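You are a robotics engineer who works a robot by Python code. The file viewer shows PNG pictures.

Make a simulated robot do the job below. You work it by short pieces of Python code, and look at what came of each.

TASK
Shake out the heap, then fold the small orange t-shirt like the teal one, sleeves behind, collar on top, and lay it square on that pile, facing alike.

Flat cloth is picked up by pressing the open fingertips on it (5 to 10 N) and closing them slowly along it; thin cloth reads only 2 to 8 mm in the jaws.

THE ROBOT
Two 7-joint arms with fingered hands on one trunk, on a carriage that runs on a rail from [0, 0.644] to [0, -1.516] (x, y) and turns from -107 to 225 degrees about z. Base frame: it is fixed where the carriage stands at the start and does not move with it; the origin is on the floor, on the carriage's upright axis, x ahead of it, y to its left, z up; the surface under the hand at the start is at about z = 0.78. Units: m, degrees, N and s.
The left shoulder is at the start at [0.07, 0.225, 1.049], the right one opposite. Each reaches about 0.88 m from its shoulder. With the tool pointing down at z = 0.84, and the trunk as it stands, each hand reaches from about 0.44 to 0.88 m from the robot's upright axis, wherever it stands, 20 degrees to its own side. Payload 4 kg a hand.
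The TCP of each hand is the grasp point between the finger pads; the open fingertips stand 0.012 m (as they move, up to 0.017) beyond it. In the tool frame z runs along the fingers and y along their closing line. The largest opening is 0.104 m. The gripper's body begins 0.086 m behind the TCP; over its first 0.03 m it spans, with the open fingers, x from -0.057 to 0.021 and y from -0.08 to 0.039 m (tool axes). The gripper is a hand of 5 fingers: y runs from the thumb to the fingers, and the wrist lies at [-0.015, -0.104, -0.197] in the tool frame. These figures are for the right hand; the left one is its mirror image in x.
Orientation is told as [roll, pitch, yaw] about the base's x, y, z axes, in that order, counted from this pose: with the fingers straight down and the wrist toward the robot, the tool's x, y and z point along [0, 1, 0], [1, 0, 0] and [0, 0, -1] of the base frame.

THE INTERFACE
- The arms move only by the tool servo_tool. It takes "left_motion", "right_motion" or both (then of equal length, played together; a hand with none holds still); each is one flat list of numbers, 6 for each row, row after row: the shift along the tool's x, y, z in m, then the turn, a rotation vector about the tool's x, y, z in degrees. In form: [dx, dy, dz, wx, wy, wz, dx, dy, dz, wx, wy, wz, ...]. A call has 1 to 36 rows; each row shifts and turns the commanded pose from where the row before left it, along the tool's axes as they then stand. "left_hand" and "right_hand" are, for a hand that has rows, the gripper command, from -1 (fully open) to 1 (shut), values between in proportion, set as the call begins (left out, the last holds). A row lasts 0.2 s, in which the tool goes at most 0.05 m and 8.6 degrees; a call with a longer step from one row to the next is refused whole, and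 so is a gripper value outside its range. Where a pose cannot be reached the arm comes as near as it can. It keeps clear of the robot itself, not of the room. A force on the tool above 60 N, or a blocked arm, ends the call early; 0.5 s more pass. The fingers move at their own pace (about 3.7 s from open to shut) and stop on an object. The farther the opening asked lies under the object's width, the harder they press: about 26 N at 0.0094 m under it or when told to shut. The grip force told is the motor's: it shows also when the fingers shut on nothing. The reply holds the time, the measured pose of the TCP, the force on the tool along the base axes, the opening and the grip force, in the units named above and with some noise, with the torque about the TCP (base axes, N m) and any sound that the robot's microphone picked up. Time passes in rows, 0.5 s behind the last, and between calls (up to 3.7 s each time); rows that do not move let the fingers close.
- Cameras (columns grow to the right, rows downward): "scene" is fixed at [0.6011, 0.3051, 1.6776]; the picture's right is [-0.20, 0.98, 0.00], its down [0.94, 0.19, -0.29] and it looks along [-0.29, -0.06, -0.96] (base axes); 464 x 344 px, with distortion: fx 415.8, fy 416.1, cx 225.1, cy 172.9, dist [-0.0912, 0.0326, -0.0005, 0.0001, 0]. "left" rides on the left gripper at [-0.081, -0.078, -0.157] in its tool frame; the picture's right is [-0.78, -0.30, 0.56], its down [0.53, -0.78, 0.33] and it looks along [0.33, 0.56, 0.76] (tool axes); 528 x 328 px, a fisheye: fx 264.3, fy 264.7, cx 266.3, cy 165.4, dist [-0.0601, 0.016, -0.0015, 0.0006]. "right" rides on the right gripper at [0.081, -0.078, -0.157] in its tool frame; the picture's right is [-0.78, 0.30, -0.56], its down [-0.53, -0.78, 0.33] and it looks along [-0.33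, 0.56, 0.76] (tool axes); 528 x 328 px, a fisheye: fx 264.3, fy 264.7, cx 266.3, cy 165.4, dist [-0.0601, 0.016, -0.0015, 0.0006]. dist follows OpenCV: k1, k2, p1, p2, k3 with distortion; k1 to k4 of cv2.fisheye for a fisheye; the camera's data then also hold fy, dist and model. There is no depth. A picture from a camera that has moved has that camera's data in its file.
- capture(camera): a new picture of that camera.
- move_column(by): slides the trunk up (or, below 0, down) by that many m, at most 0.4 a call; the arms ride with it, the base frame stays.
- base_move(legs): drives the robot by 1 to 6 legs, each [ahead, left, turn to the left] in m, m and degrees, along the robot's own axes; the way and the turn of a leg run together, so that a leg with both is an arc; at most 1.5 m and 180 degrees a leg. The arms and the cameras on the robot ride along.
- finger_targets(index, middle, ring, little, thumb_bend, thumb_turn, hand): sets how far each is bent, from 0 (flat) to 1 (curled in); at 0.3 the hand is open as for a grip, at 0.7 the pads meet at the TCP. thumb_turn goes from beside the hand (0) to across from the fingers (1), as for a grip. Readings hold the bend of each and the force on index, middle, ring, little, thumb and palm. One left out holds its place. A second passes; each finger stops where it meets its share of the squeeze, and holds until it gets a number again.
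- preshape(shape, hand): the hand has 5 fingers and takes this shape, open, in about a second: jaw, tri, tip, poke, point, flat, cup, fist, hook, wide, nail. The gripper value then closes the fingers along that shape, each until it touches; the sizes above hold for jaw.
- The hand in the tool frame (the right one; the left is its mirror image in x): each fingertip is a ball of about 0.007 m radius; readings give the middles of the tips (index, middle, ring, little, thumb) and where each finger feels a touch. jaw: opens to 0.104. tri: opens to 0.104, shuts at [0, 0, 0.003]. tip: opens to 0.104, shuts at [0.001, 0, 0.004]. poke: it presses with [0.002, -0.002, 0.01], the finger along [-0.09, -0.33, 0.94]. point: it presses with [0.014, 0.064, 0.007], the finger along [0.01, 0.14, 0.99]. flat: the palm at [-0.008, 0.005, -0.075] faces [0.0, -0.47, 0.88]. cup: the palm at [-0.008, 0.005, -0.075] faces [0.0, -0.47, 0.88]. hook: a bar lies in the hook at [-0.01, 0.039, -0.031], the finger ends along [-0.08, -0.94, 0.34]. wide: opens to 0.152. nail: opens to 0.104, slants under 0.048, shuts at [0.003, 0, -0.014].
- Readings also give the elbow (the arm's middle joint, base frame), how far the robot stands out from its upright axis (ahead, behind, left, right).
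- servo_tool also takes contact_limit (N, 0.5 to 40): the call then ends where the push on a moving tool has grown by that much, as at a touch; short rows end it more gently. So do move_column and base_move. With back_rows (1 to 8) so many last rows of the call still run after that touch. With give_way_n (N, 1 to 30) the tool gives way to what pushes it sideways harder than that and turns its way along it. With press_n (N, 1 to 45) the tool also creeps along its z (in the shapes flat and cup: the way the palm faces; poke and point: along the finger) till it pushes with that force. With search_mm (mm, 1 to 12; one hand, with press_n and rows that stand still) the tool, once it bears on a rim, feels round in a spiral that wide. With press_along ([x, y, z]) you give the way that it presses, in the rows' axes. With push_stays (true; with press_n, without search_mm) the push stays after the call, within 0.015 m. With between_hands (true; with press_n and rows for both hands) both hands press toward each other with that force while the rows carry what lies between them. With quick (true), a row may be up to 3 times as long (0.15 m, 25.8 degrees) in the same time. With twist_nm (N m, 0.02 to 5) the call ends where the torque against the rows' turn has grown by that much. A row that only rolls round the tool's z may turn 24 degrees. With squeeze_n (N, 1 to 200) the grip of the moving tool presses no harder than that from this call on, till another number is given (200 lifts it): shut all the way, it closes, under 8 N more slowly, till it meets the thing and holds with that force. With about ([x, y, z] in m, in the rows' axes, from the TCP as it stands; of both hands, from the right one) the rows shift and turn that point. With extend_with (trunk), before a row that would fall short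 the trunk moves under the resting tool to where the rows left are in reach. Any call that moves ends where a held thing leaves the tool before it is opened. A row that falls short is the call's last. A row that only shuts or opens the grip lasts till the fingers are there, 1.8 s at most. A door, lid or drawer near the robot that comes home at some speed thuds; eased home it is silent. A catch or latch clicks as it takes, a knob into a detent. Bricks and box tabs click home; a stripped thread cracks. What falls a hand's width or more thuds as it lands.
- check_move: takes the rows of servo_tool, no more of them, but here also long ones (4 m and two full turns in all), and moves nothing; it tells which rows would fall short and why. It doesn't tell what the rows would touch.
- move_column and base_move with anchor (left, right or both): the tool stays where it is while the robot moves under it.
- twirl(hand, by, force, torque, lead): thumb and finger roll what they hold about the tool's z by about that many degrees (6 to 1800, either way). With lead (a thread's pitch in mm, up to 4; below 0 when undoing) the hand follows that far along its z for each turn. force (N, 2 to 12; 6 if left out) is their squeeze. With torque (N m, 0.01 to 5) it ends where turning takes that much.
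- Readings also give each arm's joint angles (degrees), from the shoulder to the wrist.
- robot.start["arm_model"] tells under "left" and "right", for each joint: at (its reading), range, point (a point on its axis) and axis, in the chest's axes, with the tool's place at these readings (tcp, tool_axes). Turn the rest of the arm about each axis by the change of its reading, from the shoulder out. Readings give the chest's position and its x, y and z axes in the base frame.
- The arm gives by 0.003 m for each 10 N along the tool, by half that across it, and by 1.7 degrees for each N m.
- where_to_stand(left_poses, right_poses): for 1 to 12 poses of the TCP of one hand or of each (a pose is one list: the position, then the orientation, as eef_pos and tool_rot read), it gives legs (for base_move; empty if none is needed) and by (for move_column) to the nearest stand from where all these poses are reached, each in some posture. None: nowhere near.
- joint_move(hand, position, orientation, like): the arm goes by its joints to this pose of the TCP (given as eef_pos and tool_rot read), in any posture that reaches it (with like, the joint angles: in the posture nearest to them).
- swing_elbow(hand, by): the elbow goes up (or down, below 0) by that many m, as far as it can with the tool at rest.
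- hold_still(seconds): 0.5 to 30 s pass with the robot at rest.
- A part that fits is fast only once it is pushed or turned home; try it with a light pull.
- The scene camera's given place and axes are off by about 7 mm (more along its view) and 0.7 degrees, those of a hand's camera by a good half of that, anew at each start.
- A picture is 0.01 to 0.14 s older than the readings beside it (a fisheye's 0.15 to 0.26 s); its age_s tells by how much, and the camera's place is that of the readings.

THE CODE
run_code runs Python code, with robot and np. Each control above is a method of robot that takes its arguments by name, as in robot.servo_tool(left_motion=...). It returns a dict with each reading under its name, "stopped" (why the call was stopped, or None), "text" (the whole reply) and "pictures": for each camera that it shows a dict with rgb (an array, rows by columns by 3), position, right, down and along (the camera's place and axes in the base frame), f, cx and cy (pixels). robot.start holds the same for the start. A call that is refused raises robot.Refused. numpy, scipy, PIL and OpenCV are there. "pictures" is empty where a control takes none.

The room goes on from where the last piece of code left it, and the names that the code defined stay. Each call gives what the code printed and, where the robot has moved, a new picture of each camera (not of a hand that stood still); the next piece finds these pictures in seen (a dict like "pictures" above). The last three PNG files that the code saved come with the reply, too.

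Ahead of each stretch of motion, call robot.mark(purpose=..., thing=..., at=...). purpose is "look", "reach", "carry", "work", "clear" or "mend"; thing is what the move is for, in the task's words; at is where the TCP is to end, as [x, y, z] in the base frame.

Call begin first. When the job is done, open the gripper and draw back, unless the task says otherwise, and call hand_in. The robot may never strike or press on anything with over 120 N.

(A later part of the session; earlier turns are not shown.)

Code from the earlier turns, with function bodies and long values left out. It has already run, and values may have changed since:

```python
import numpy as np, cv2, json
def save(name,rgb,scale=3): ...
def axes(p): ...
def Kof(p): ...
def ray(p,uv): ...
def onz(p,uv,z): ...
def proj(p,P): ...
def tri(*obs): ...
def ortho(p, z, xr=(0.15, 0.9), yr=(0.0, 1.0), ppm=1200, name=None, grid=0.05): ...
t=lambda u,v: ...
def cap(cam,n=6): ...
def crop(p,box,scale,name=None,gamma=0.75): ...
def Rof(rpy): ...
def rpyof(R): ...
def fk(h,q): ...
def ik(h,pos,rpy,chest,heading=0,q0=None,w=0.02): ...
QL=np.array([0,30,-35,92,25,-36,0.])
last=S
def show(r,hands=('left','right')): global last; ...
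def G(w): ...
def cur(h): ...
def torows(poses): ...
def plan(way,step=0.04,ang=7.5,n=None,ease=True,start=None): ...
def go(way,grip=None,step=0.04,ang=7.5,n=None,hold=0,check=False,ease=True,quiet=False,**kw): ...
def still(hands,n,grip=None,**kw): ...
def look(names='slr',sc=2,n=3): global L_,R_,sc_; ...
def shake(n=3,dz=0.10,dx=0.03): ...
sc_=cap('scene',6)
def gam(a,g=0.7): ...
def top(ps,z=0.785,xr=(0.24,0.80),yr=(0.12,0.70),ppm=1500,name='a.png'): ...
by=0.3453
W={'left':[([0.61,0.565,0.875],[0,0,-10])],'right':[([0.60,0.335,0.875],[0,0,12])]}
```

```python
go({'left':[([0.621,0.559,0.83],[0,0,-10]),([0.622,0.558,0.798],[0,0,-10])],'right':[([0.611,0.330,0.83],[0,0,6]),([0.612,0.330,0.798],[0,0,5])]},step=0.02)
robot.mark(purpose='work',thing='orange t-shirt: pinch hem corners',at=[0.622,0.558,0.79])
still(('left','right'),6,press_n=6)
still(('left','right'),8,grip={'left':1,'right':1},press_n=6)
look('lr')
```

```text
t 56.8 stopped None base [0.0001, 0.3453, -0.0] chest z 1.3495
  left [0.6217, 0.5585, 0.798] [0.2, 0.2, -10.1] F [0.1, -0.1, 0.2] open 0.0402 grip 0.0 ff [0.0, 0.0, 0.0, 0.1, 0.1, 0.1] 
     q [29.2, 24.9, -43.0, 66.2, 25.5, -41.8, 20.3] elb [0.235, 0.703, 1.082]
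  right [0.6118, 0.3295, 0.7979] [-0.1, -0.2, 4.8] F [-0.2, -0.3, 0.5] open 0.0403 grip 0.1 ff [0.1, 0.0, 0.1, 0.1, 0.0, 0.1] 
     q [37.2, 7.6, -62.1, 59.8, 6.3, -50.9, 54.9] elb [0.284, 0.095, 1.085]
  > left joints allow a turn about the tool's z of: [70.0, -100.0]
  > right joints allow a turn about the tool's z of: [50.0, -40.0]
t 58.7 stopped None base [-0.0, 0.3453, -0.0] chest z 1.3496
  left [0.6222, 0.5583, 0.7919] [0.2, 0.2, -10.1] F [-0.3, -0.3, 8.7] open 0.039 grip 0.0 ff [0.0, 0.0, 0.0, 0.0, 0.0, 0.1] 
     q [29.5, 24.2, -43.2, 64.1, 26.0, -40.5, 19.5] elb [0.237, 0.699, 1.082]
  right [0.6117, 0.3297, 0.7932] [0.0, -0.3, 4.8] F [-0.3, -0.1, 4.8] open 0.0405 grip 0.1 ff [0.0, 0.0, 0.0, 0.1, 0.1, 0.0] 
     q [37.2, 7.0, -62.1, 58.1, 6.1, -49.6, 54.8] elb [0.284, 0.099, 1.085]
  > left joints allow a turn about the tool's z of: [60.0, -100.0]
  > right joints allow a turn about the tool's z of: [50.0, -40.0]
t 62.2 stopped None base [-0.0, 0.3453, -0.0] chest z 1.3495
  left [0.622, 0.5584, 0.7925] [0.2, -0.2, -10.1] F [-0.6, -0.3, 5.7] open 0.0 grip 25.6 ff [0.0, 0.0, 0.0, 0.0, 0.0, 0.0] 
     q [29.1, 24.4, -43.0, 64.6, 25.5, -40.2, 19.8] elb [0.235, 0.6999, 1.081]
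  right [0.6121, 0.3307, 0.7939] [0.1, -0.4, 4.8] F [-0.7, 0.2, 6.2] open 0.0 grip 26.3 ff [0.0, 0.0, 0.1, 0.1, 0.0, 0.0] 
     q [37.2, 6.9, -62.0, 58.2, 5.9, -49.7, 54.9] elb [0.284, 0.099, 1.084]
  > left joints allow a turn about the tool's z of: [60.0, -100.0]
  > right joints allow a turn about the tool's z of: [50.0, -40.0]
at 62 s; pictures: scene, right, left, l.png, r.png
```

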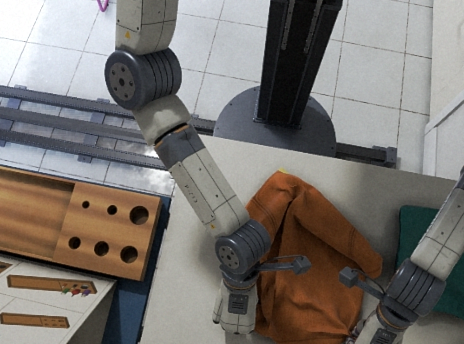

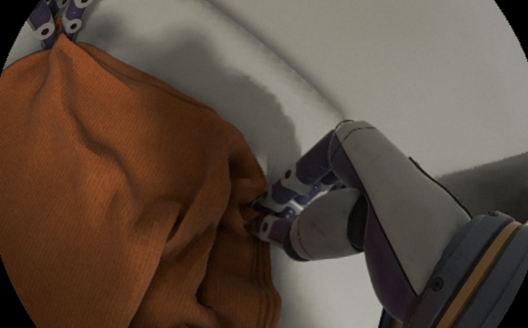

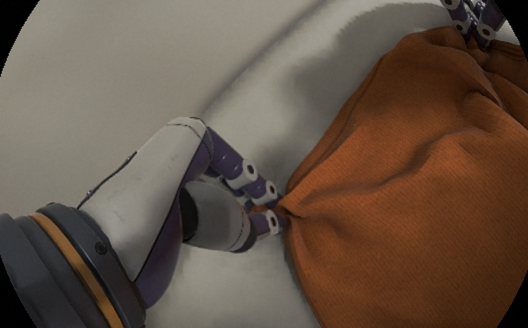

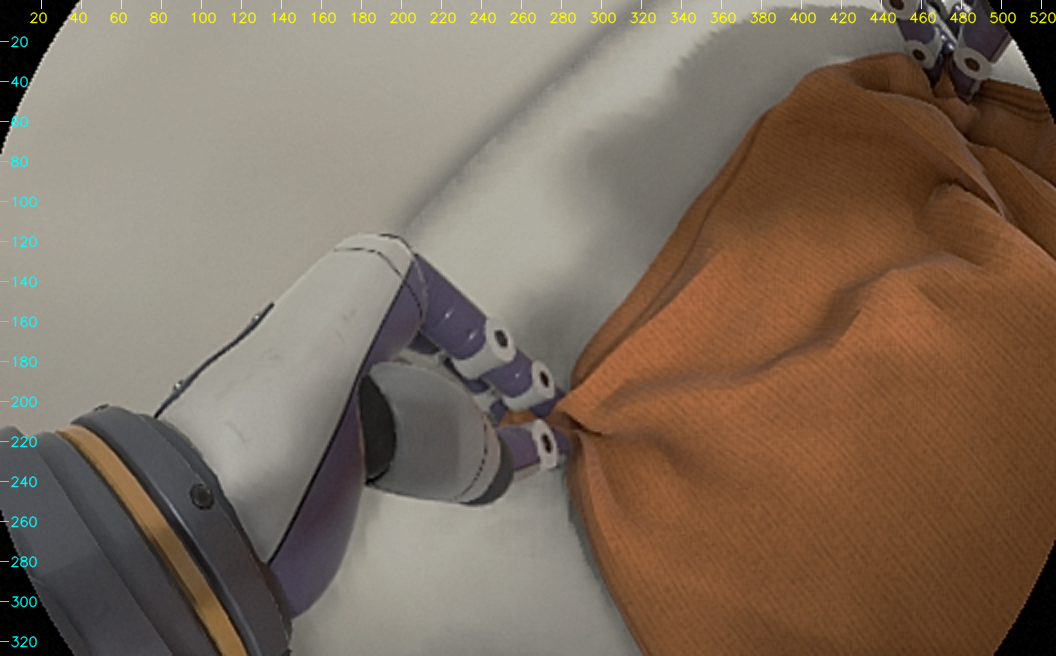

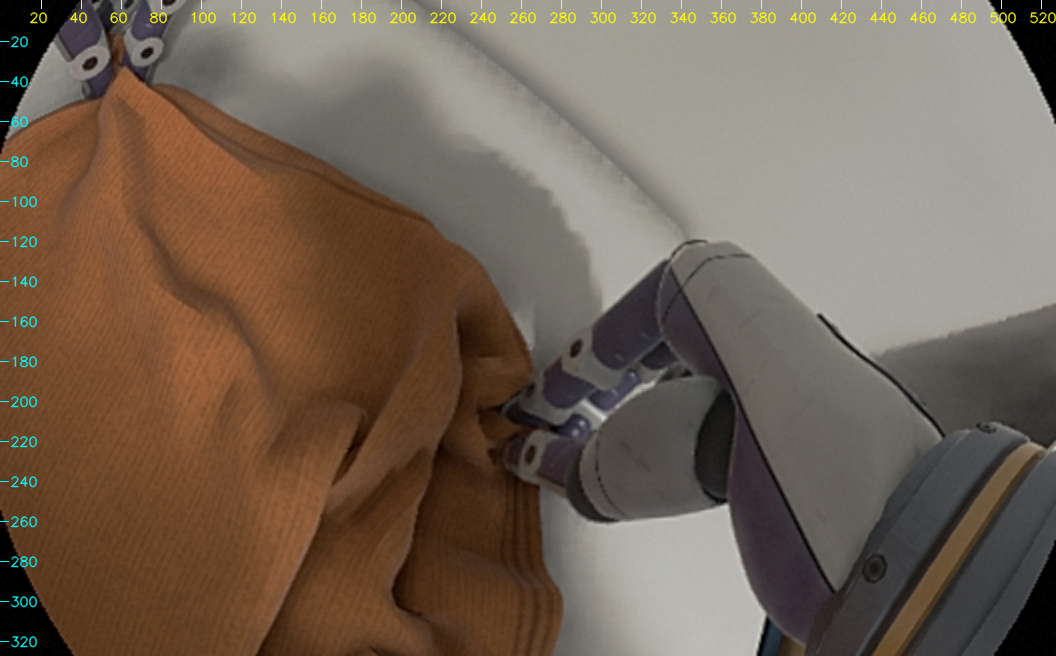

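```python
W={'left':[([0.61,0.553,0.87],[0,-3,-11]),([0.54,0.53,1.05],[-5,-8,-20]),([0.50,0.52,1.23],[-10,-10,-30])],
   'right':[([0.605,0.315,0.87],[0,-3,7]),([0.54,0.278,1.05],[5,-8,18]),([0.50,0.262,1.23],[10,-10,30])]}
go(W,check=True)
robot.mark(purpose='work',thing='orange t-shirt: lift by the hem to shake out',at=[0.50,0.52,1.23])
go(W,step=0.035)
look()
```

```text
12 rows every row is in reach
left fingertips at the last pose, as now bent (base frame): [[0.502, 0.511, 1.223], [0.511, 0.524, 1.22], [0.515, 0.544, 1.221], [0.525, 0.558, 1.23], [0.493, 0.524, 1.22]]
right fingertips at the last pose, as now bent (base frame): [[0.502, 0.272, 1.223], [0.511, 0.256, 1.22], [0.516, 0.239, 1.221], [0.524, 0.224, 1.231], [0.495, 0.26, 1.221]]
t 65.5 stopped None base [-0.0, 0.3453, -0.0] chest z 1.3495
  left [0.5014, 0.5205, 1.226] [-10.2, -9.7, -29.9] F [0.0, -1.4, -0.5] open 0.0 grip 26.5 ff [0.0, 0.0, 0.1, 0.0, 0.0, 0.0] 
     q [45.5, 49.4, -24.0, 123.7, 70.0, -81.2, 24.2] elb [0.244, 0.825, 1.203]
  right [0.5018, 0.2628, 1.2259] [9.8, -9.5, 30.2] F [0.2, 1.6, 0.2] open 0.0 grip 26.5 ff [0.0, 0.1, 0.0, 0.0, 0.0, 0.0] 
     q [56.4, 40.3, -39.6, 124.6, 60.4, -82.7, 37.2] elb [0.303, -0.087, 1.214]
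  > left joints allow a turn about the tool's z of: [200.0, -140.0]
  > right joints allow a turn about the tool's z of: [130.0, -210.0]
at 68 s; pictures: scene, right, left, s.png, l.png, r.png
```

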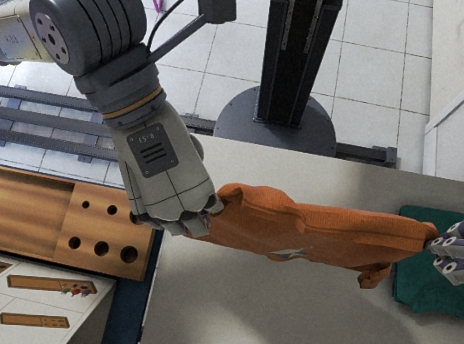

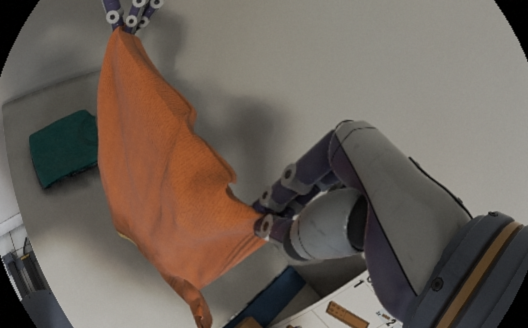

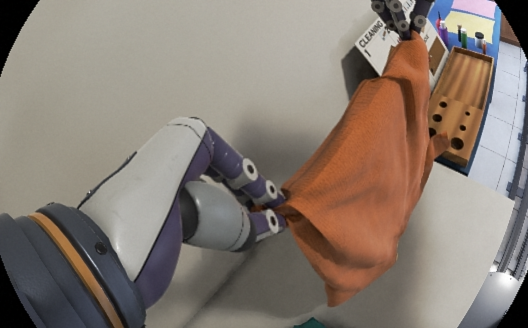

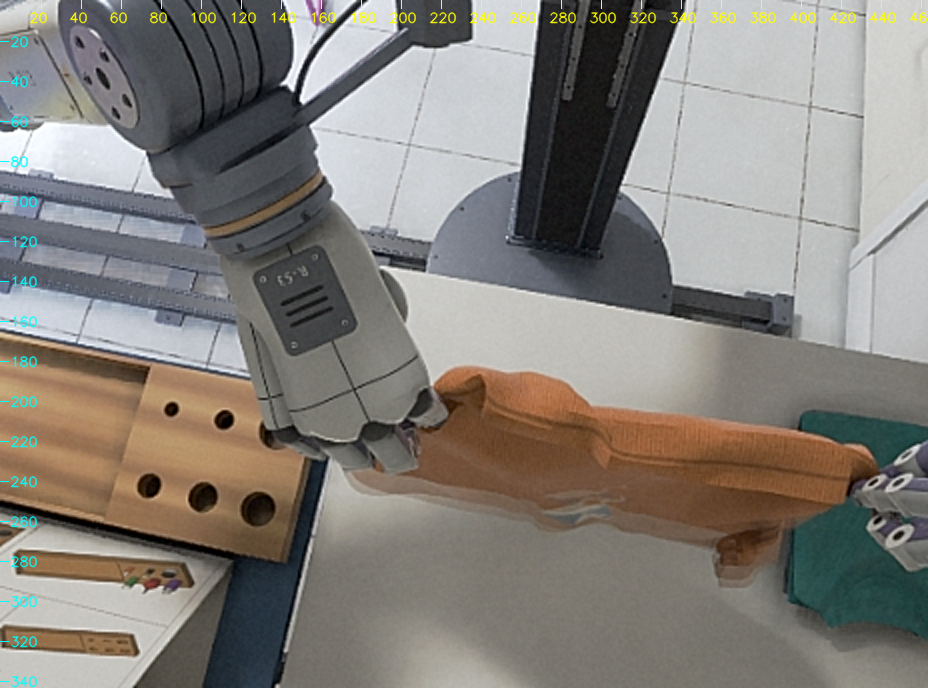

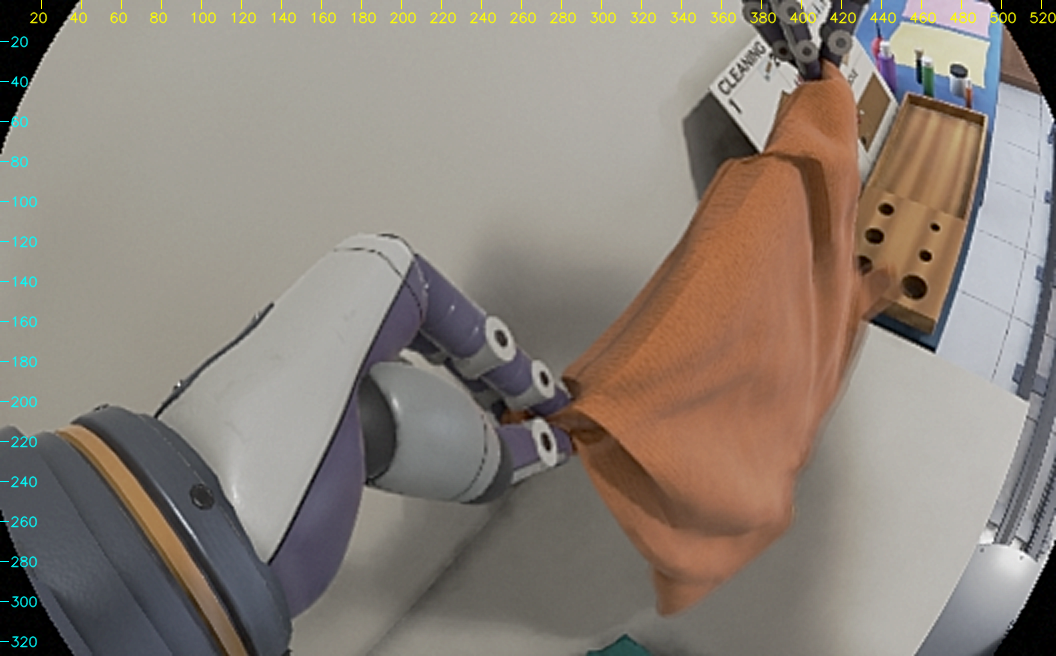

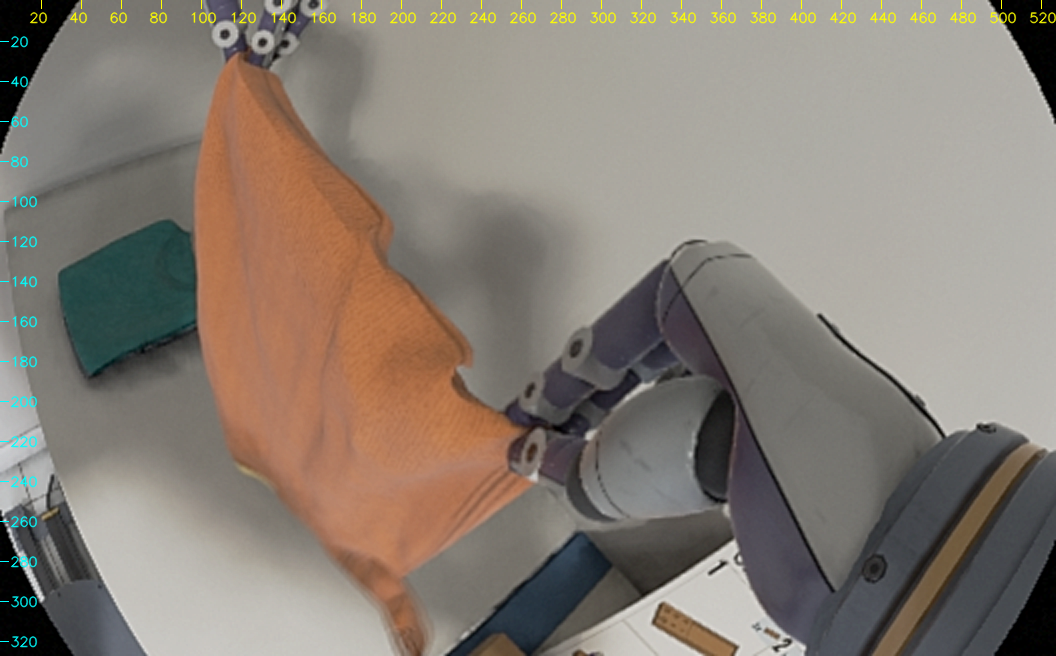

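```python
look('',n=3)
crop(sc_,(150,170,464,320),4,'s.png');crop(L_,(270,100,470,328),4,'l.png');crop(R_,(80,130,280,328),4,'r.png')
```

```text
at 70 s; pictures: s.png, l.png, r.png
```

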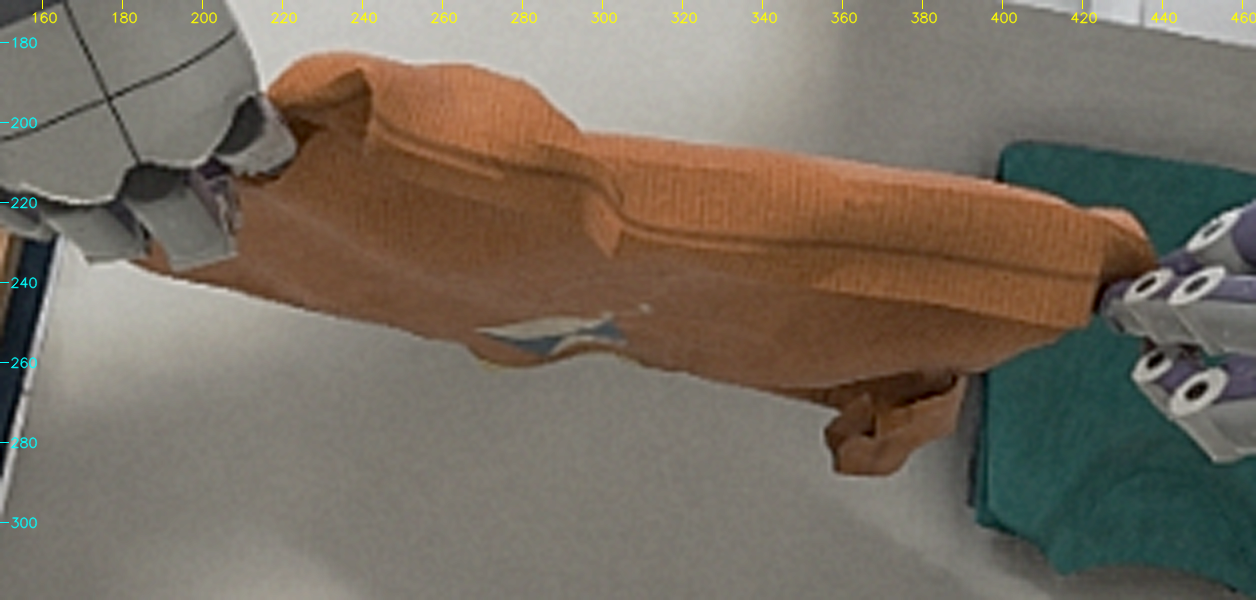

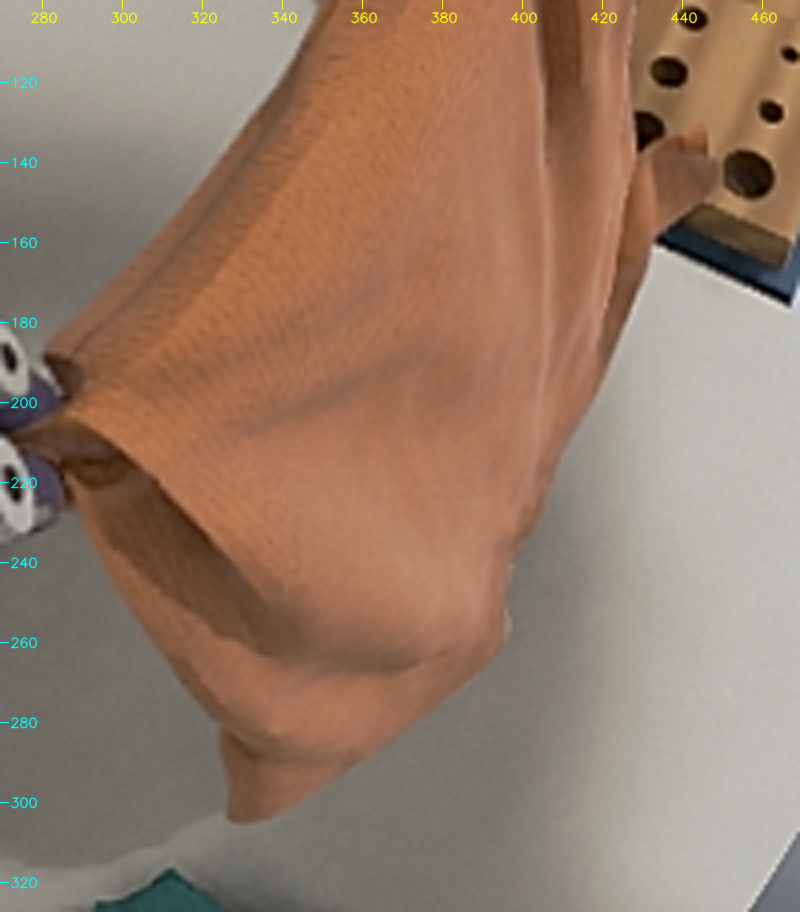

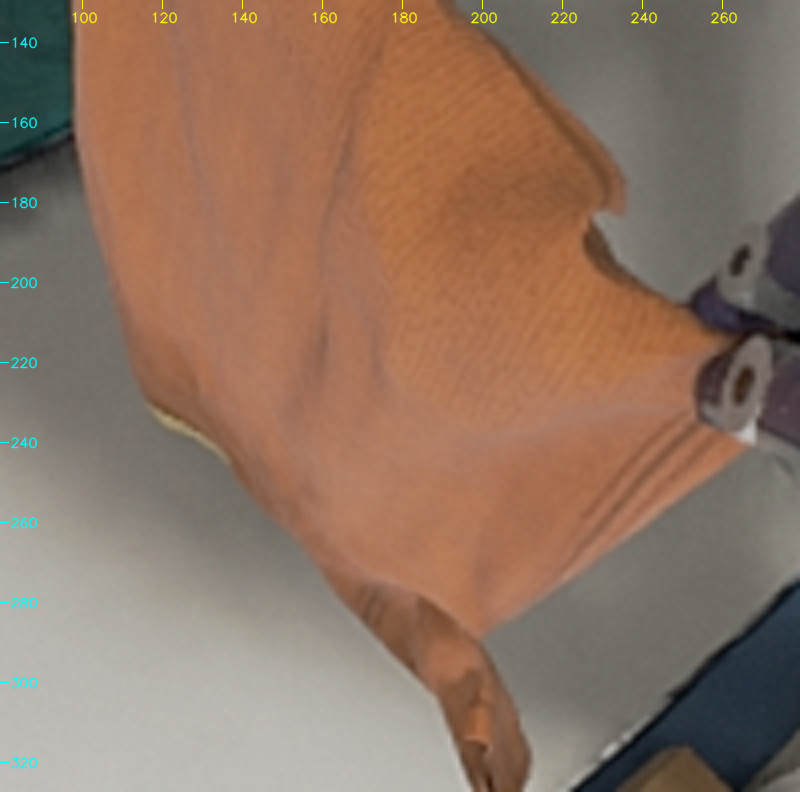

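```python
def shake(n=3,dz=0.10,dx=0.03,inward=0):
    a={}
    for h,sg in (('left',-1),('right',1)):
        p,r=cur(h);R=Rof(r);d=R.T@np.array([dx,0,-dz]);e=R.T@np.array([0,sg*inward,0]);rows=[]
        for i in range(n): rows+=list(d+(e if i==0 else 0))+[0]*3+[0]*6+list(-d)+[0]*3+[0]*6
        a[h+'_motion']=[float(x) for x in rows]
    return show(robot.servo_tool(quick=True,**a))
robot.mark(purpose='work',thing='orange t-shirt: shake out',at=[0.50,0.517,1.226])
shake(3,0.08,0.05,0.003)
```

```text
t 73.6 stopped None base [-0.0, 0.3453, -0.0] chest z 1.3498
  left [0.5017, 0.5175, 1.2264] [-10.2, -9.8, -29.9] F [0.2, -0.8, -0.2] open 0.0 grip 25.5 ff [0.0, 0.1, 0.1, 0.0, 0.0, 0.1] 
     q [45.8, 48.9, -24.4, 123.5, 69.5, -81.3, 24.4] elb [0.246, 0.823, 1.203]
  right [0.5019, 0.2663, 1.2269] [9.9, -9.7, 30.1] F [-0.2, 0.9, 0.3] open 0.0 grip 26.1 ff [0.0, 0.0, 0.0, 0.0, 0.0, 0.0] 
     q [56.2, 39.5, -39.4, 124.4, 59.8, -83.1, 37.4] elb [0.306, -0.083, 1.212]
  > left joints allow a turn about the tool's z of: [200.0, -140.0]
  > right joints allow a turn about the tool's z of: [130.0, -210.0]
at 74 s; pictures: scene, right, left
```

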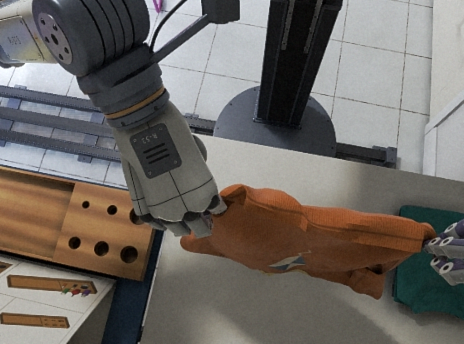

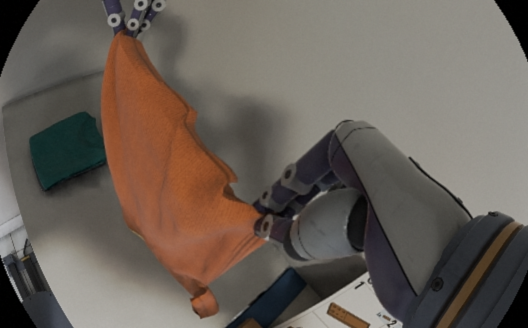

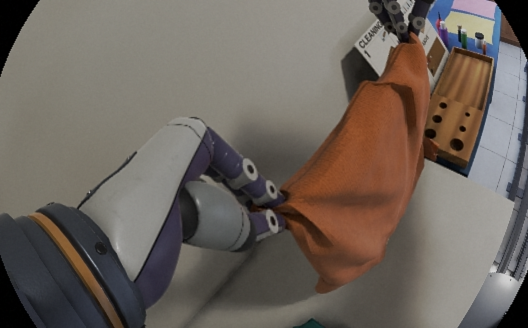

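```python
look('',n=2)
crop(sc_,(150,170,464,320),4,'s.png');crop(L_,(270,100,470,328),4,'l.png');crop(R_,(80,130,280,328),4,'r.png')
```

```text
at 77 s; pictures: s.png, l.png, r.png
```

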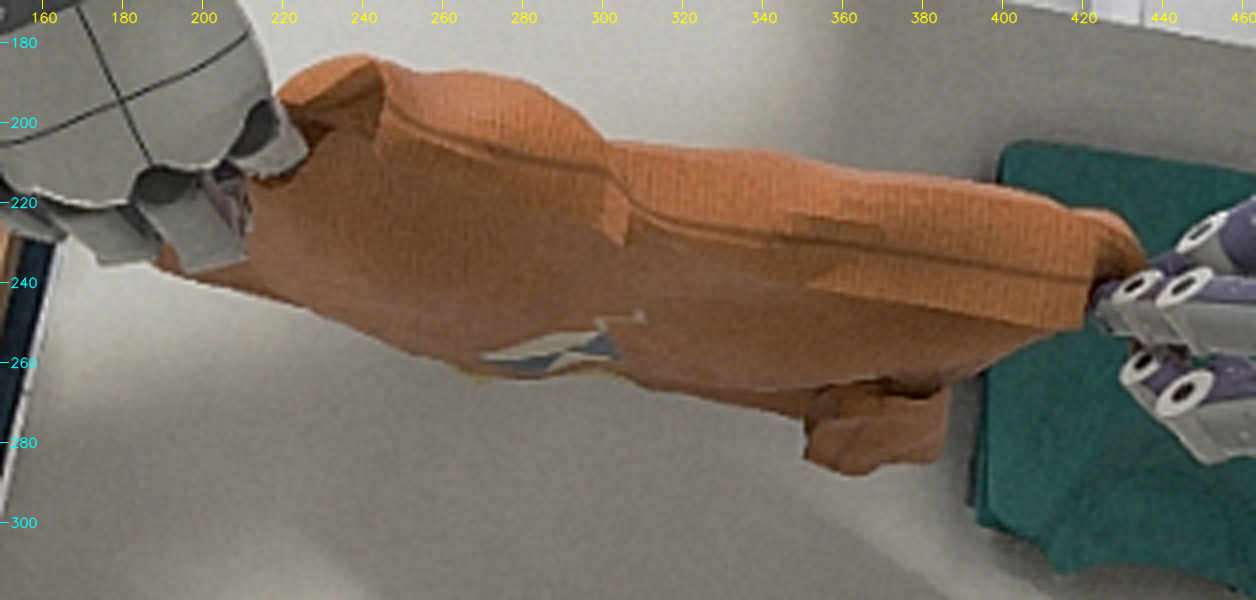

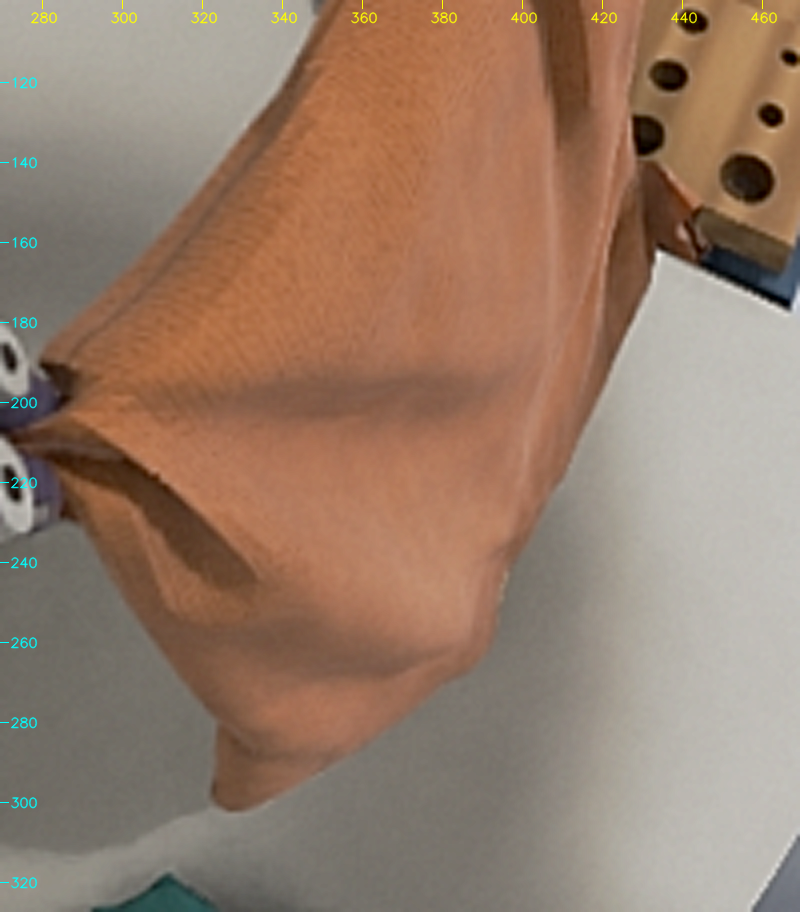

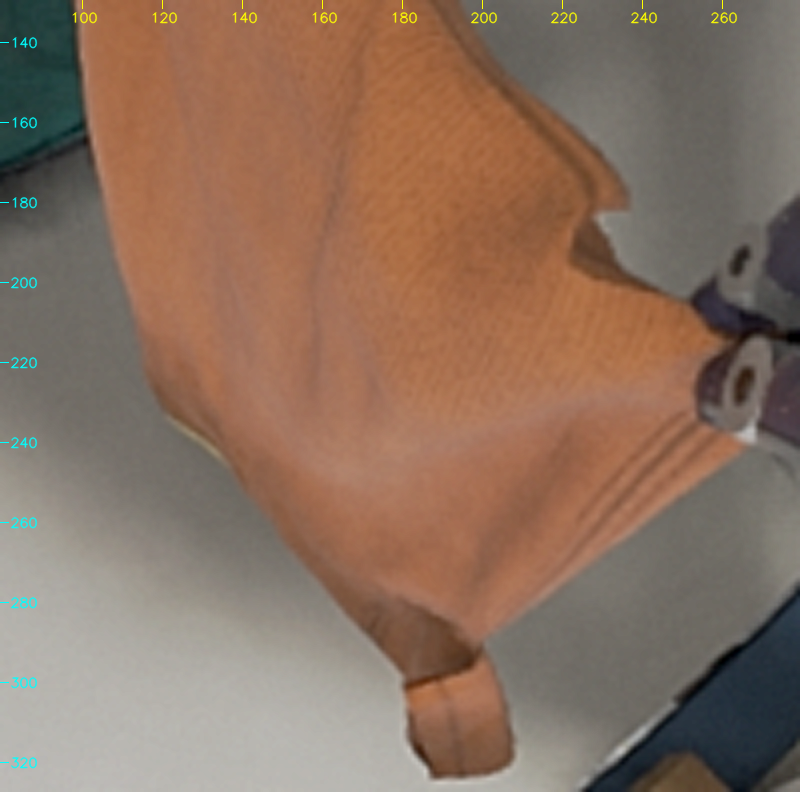

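```python
def epi(p,uv,q,zs):
    for z in zs:
        X=onz(p,uv,z)[0];print('  z',z,X,proj(q,X)[0].round(0))
print('L sleeve outer corner scene(383,284)');epi(sc_,(383,284),L_,[0.84,0.88,0.92,0.96,1.0])
print('L sleeve far scene(362,288)');epi(sc_,(362,288),L_,[0.84,0.88,0.92,0.96,1.0])
print('L sleeve inner scene(351,283)');epi(sc_,(351,283),L_,[0.84,0.88,0.92,0.96,1.0])
print('collar R(128,238)');epi(R_,(128,238),sc_,[0.84,0.86,0.88,0.90,0.92]);epi(R_,(128,238),L_,[0.84,0.86,0.88,0.90,0.92])
print('R sleeve R(188,323)');epi(R_,(188,323),L_,[0.84,0.88,0.92,0.96,1.0])
```

```text
L sleeve outer corner scene(383,284)
  z 0.84 [0.512 0.606 0.84 ] [323. 319.]
  z 0.88 [0.516 0.592 0.88 ] [321. 312.]
  z 0.92 [0.52  0.577 0.92 ] [318. 303.]
  z 0.96 [0.525 0.563 0.96 ] [315. 293.]
  z 1.0 [0.529 0.549 1.   ] [312. 281.]
L sleeve far scene(362,288)
  z 0.84 [0.527 0.566 0.84 ] [331. 300.]
  z 0.88 [0.531 0.553 0.88 ] [328. 292.]
  z 0.92 [0.534 0.541 0.92 ] [326. 283.]
  z 0.96 [0.538 0.528 0.96 ] [323. 272.]
  z 1.0 [0.542 0.516 1.   ] [319. 260.]
L sleeve inner scene(351,283)
  z 0.84 [0.522 0.543 0.84 ] [340. 293.]
  z 0.88 [0.526 0.531 0.88 ] [338. 285.]
  z 0.92 [0.53 0.52 0.92] [335. 275.]
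  z 0.96 [0.533 0.509 0.96 ] [332. 265.]
  z 1.0 [0.537 0.497 1.   ] [329. 252.]
collar R(128,238)
  z 0.84 [0.475 0.407 0.84 ] [287. 246.]
  z 0.86 [0.472 0.401 0.86 ] [286. 243.]
  z 0.88 [0.468 0.396 0.88 ] [285. 239.]
  z 0.9 [0.465 0.39  0.9  ] [284. 235.]
  z 0.92 [0.462 0.385 0.92 ] [283. 231.]
  z 0.84 [0.475 0.407 0.84 ] [397. 251.]
  z 0.86 [0.472 0.401 0.86 ] [399. 247.]
  z 0.88 [0.468 0.396 0.88 ] [402. 242.]
  z 0.9 [0.465 0.39  0.9  ] [405. 238.]
  z 0.92 [0.462 0.385 0.92 ] [409. 232.]
R sleeve R(188,323)
  z 0.84 [0.47  0.196 0.84 ] [443. 173.]
  z 0.88 [0.463 0.2   0.88 ] [446. 166.]
  z 0.92 [0.457 0.205 0.92 ] [449. 158.]
  z 0.96 [0.451 0.21  0.96 ] [453. 149.]
  z 1.0 [0.444 0.214 1.   ] [457. 138.]
at 77 s; pictures: none, as the robot has not moved
```

```python
def sym(x,yc,z,half,rpyL,rpyR=None):
    return ([x,yc+half,z],rpyL),([x,yc-half,z],rpyR or [-rpyL[0],rpyL[1],-rpyL[2]])
def both(*ks): return {'left':[k[0] for k in ks],'right':[k[1] for k in ks]}
hw=0.125
W=both(sym(0.40,0.425,1.21,hw,[-18,0,-42]),sym(0.355,0.428,1.165,hw,[-22,4,-48]),sym(0.365,0.395,1.125,hw,[-20,3,-46]),
       sym(0.44,0.388,1.06,hw,[-12,0,-35]),sym(0.55,0.388,0.95,hw,[-4,0,-22]),sym(0.64,0.388,0.85,hw,[0,0,-12],[0,0,8]),sym(0.68,0.388,0.805,hw,[0,0,-10],[0,0,5]))
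out=go(W,check=True,step=0.03)
def simq(out,cz=None):
    for h in out:
        q=np.array(last[h+'_joint angles']);c=np.array(last['chest position'],float)
        if cz:c[2]=cz
        for i,(p,R) in enumerate(out[h]):
            q,e,ea,pts,mg=ik(h,p,rpyof(R),c,heading=last['robot x, y, heading'][2],q0=q)
            if i%2==0 or i==len(out[h])-1:print(h,i,p,'err %.3f mg %.0f'%(e,mg),q.round(0),'elb',pts[3].round(2))
simq(out)
```

```text
23 rows every row is in reach
left fingertips at the last pose, as now bent (base frame): [[0.683, 0.506, 0.8], [0.687, 0.522, 0.8], [0.684, 0.541, 0.805], [0.69, 0.555, 0.817], [0.671, 0.515, 0.801]]
right fingertips at the last pose, as now bent (base frame): [[0.683, 0.27, 0.799], [0.685, 0.251, 0.799], [0.682, 0.235, 0.804], [0.685, 0.22, 0.816], [0.673, 0.261, 0.801]]
left 0 [0.502 0.517 1.226] err 0.000 mg 20 [ 69.  65. -56. 124.  78. -61.  31.] elb [0.22 0.87 1.3 ]
left 2 [0.46  0.534 1.224] err 0.000 mg 18 [ 71.  71. -58. 126.  91. -60.  23.] elb [0.19 0.89 1.32]
left 4 [0.404 0.549 1.211] err 0.000 mg 16 [ 63.  77. -51. 128. 103. -64.  13.] elb [0.16 0.9  1.32]
left 6 [0.356 0.553 1.17 ] err 0.000 mg 13 [ 47.  80. -43. 131. 107. -64.   5.] elb [0.13 0.9  1.31]
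left 8 [0.366 0.52  1.123] err 0.000 mg 11 [ 49.  74. -53. 133.  92. -57.  13.] elb [0.16 0.89 1.29]
left 10 [0.411 0.514 1.082] err 0.000 mg 14 [ 46.  69. -57. 130.  75. -54.  22.] elb [0.18 0.88 1.26]
left 12 [0.461 0.513 1.041] err 0.000 mg 21 [ 45.  62. -60. 123.  60. -54.  29.] elb [0.2  0.86 1.23]
left 14 [0.505 0.513 0.997] err 0.000 mg 30 [ 43.  54. -61. 114.  50. -54.  32.] elb [0.22 0.84 1.2 ]
left 16 [0.549 0.513 0.952] err 0.000 mg 41 [ 40.  46. -60. 103.  42. -54.  33.] elb [0.24 0.81 1.17]
left 18 [0.591 0.513 0.905] err 0.000 mg 54 [ 38.  38. -58.  90.  34. -52.  33.] elb [0.25 0.77 1.14]
left 20 [0.632 0.513 0.859] err 0.000 mg 52 [ 39.  29. -57.  75.  29. -48.  32.] elb [0.27 0.72 1.12]
left 22 [0.671 0.513 0.816] err 0.000 mg 44 [ 43.  21. -60.  55.  31. -39.  28.] elb [0.3  0.68 1.12]
left 23 [0.68  0.513 0.805] err 0.000 mg 41 [ 44.  18. -61.  49.  33. -36.  27.] elb [0.31 0.66 1.12]
right 0 [0.502 0.266 1.227] err 0.000 mg 20 [ 83.  52. -72. 124.  68. -62.  48.] elb [ 0.29 -0.13  1.33]
right 2 [0.46  0.284 1.224] err 0.000 mg 17 [ 84.  51. -73. 127.  75. -62.  47.] elb [ 0.3  -0.13  1.33]
right 4 [0.404 0.299 1.211] err 0.000 mg 13 [ 83.  51. -73. 131.  82. -63.  46.] elb [ 0.3  -0.13  1.33]
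right 6 [0.356 0.303 1.17 ] err 0.000 mg 10 [ 75.  51. -73. 134.  84. -62.  42.] elb [ 0.29 -0.13  1.3 ]
right 8 [0.366 0.27  1.123] err 0.000 mg 9 [ 63.  57. -69. 135.  77. -60.  35.] elb [ 0.25 -0.15  1.27]
right 10 [0.411 0.264 1.082] err 0.000 mg 14 [ 56.  55. -69. 130.  62. -59.  39.] elb [ 0.25 -0.15  1.24]
right 12 [0.461 0.263 1.041] err 0.000 mg 21 [ 52.  49. -69. 123.  50. -60.  42.] elb [ 0.26 -0.12  1.21]
right 14 [0.505 0.263 0.997] err 0.000 mg 31 [ 49.  43. -68. 113.  41. -60.  43.] elb [ 0.27 -0.1   1.18]
right 16 [0.549 0.263 0.952] err 0.000 mg 42 [ 45.  36. -66. 102.  34. -59.  42.] elb [ 0.28 -0.06  1.15]
right 18 [0.591 0.263 0.905] err 0.000 mg 51 [ 42.  28. -64.  88.  26. -58.  44.] elb [ 0.28 -0.02  1.13]
right 20 [0.632 0.263 0.859] err 0.000 mg 43 [ 43.  20. -65.  72.  21. -53.  47.] elb [0.3  0.02 1.12]
right 22 [0.671 0.263 0.816] err 0.000 mg 35 [ 47.  12. -67.  51.  22. -43.  47.] elb [0.32 0.07 1.12]
right 23 [0.68  0.263 0.805] err 0.000 mg 32 [ 48.   9. -68.  44.  23. -39.  46.] elb [0.33 0.09 1.13]
at 77 s; pictures: scene
```

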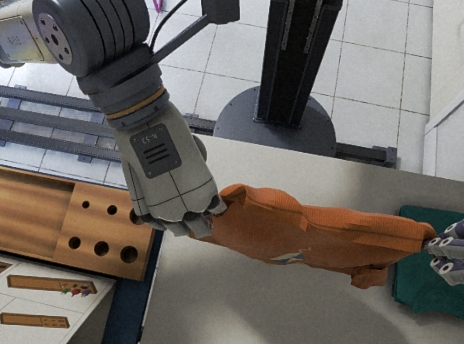

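```python
W=both(sym(0.40,0.42,1.21,hw,[-18,0,-42]),sym(0.35,0.425,1.165,hw,[-22,4,-48]),sym(0.355,0.393,1.125,hw,[-20,3,-46]),
       sym(0.43,0.388,1.065,hw,[-12,0,-35]),sym(0.545,0.388,0.955,hw,[-4,0,-22]))
go(W,check=True,step=0.025)
robot.mark(purpose='work',thing='orange t-shirt: lay flat, face down',at=[0.685,0.513,0.805])
go(W,step=0.025)
look()
```

```text
21 rows every row is in reach
left fingertips at the last pose, as now bent (base frame): [[0.546, 0.505, 0.95], [0.553, 0.519, 0.949], [0.554, 0.539, 0.953], [0.563, 0.553, 0.964], [0.536, 0.516, 0.95]]
right fingertips at the last pose, as now bent (base frame): [[0.546, 0.271, 0.95], [0.553, 0.253, 0.948], [0.555, 0.237, 0.952], [0.562, 0.222, 0.963], [0.538, 0.259, 0.951]]
t 82.6 stopped None base [0.0001, 0.3453, -0.0] chest z 1.35
  left [0.545, 0.5134, 0.9545] [-3.8, 0.1, -21.9] F [0.0, -0.3, -0.3] open 0.0 grip 26.1 ff [0.0, 0.0, 0.0, 0.0, 0.1, 0.0] 
     q [24.5, 35.8, -35.9, 104.2, 36.2, -65.3, 18.1] elb [0.201, 0.762, 1.099]
  right [0.5449, 0.2628, 0.9544] [4.0, -0.1, 22.1] F [-0.1, 0.4, 0.0] open 0.0 grip 25.8 ff [0.0, 0.1, 0.0, 0.0, 0.0, 0.0] 
     q [34.4, 31.9, -52.1, 103.0, 30.5, -65.3, 33.1] elb [0.25, -0.044, 1.112]
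  > left joints allow a turn about the tool's z of: [190.0, -100.0]
  > right joints allow a turn about the tool's z of: [80.0, -190.0]
at 83 s; pictures: scene, right, left, s.png, l.png, r.png
```

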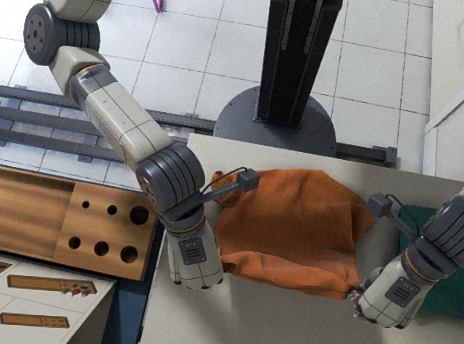

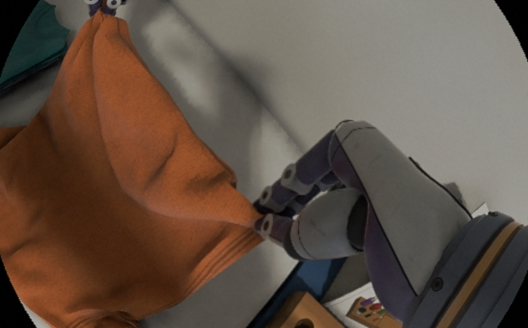

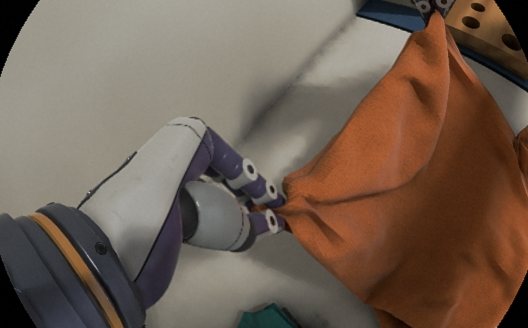

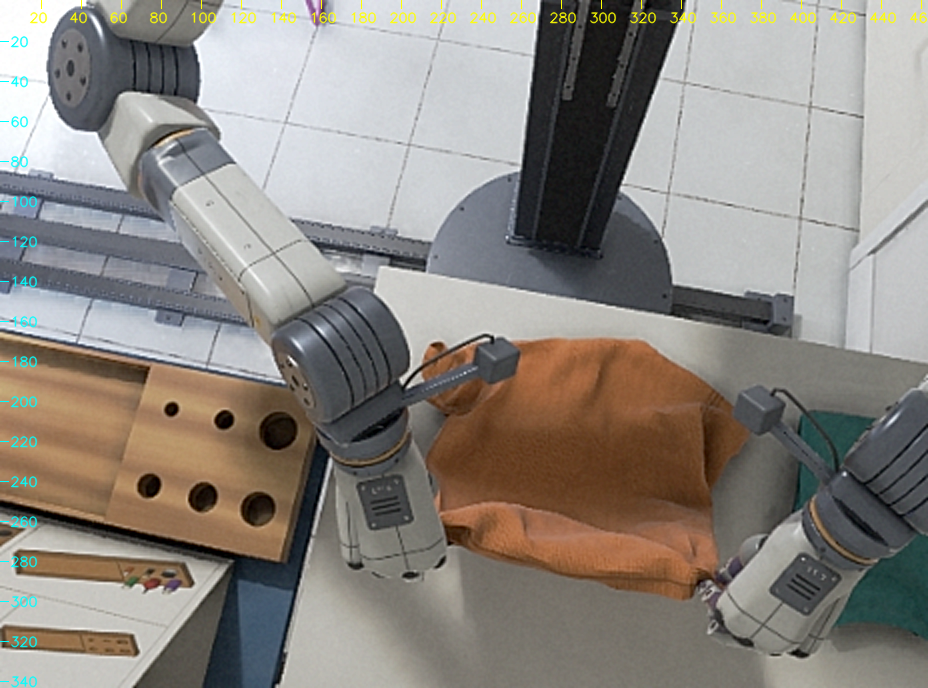

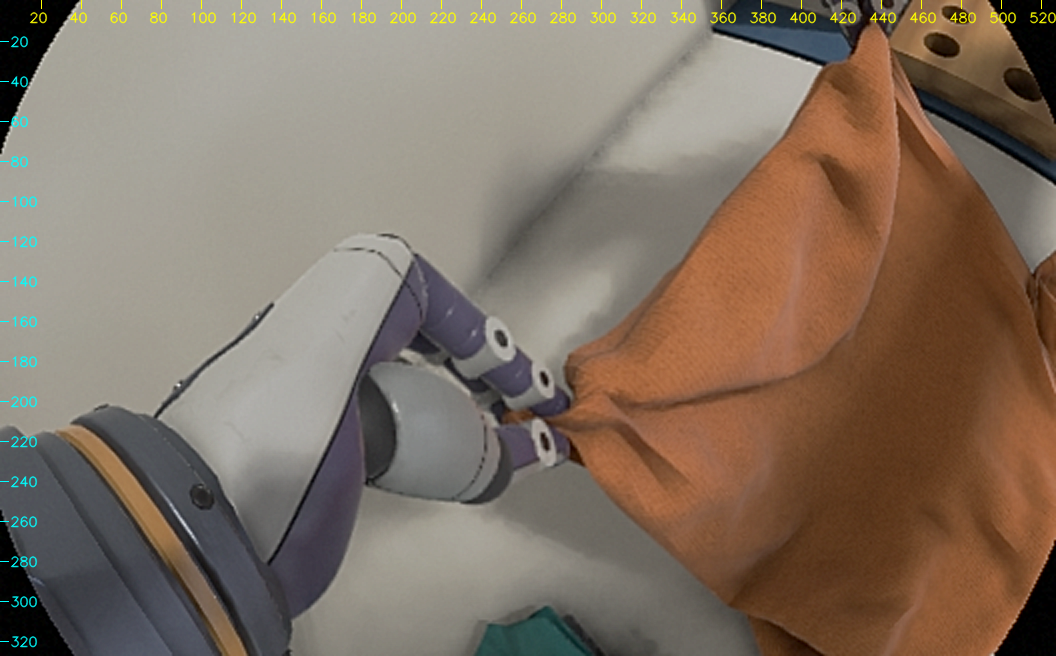

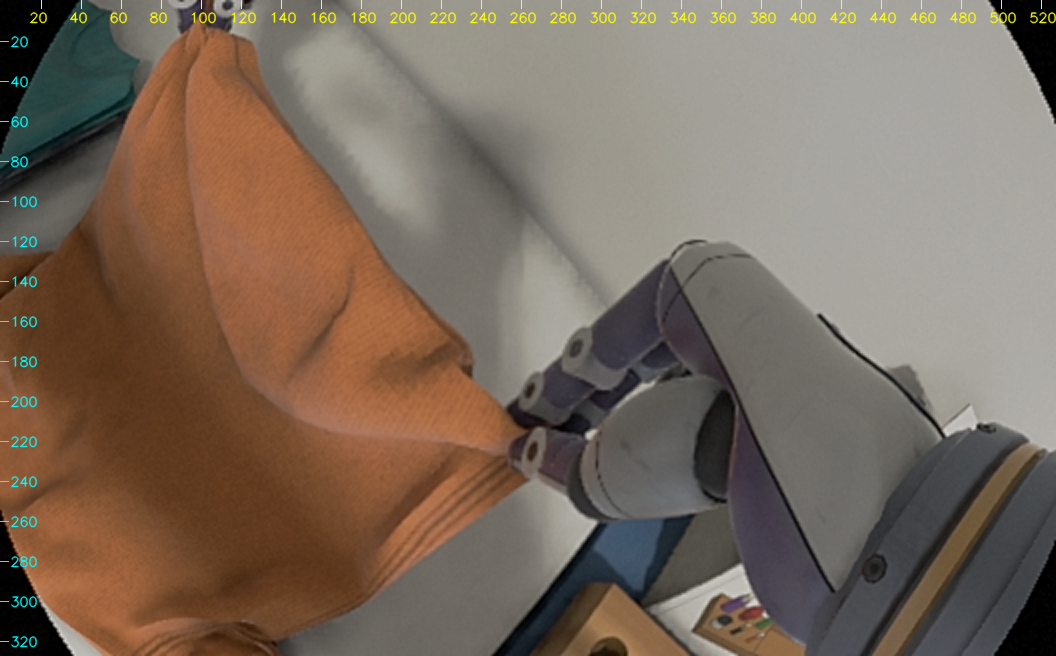

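```python
sc_=cap('scene',6)
top([sc_],ppm=1800);crop(sc_,(195,150,400,310),6,'b.png')
```

```text
at 83 s; pictures: a.png, b.png
```

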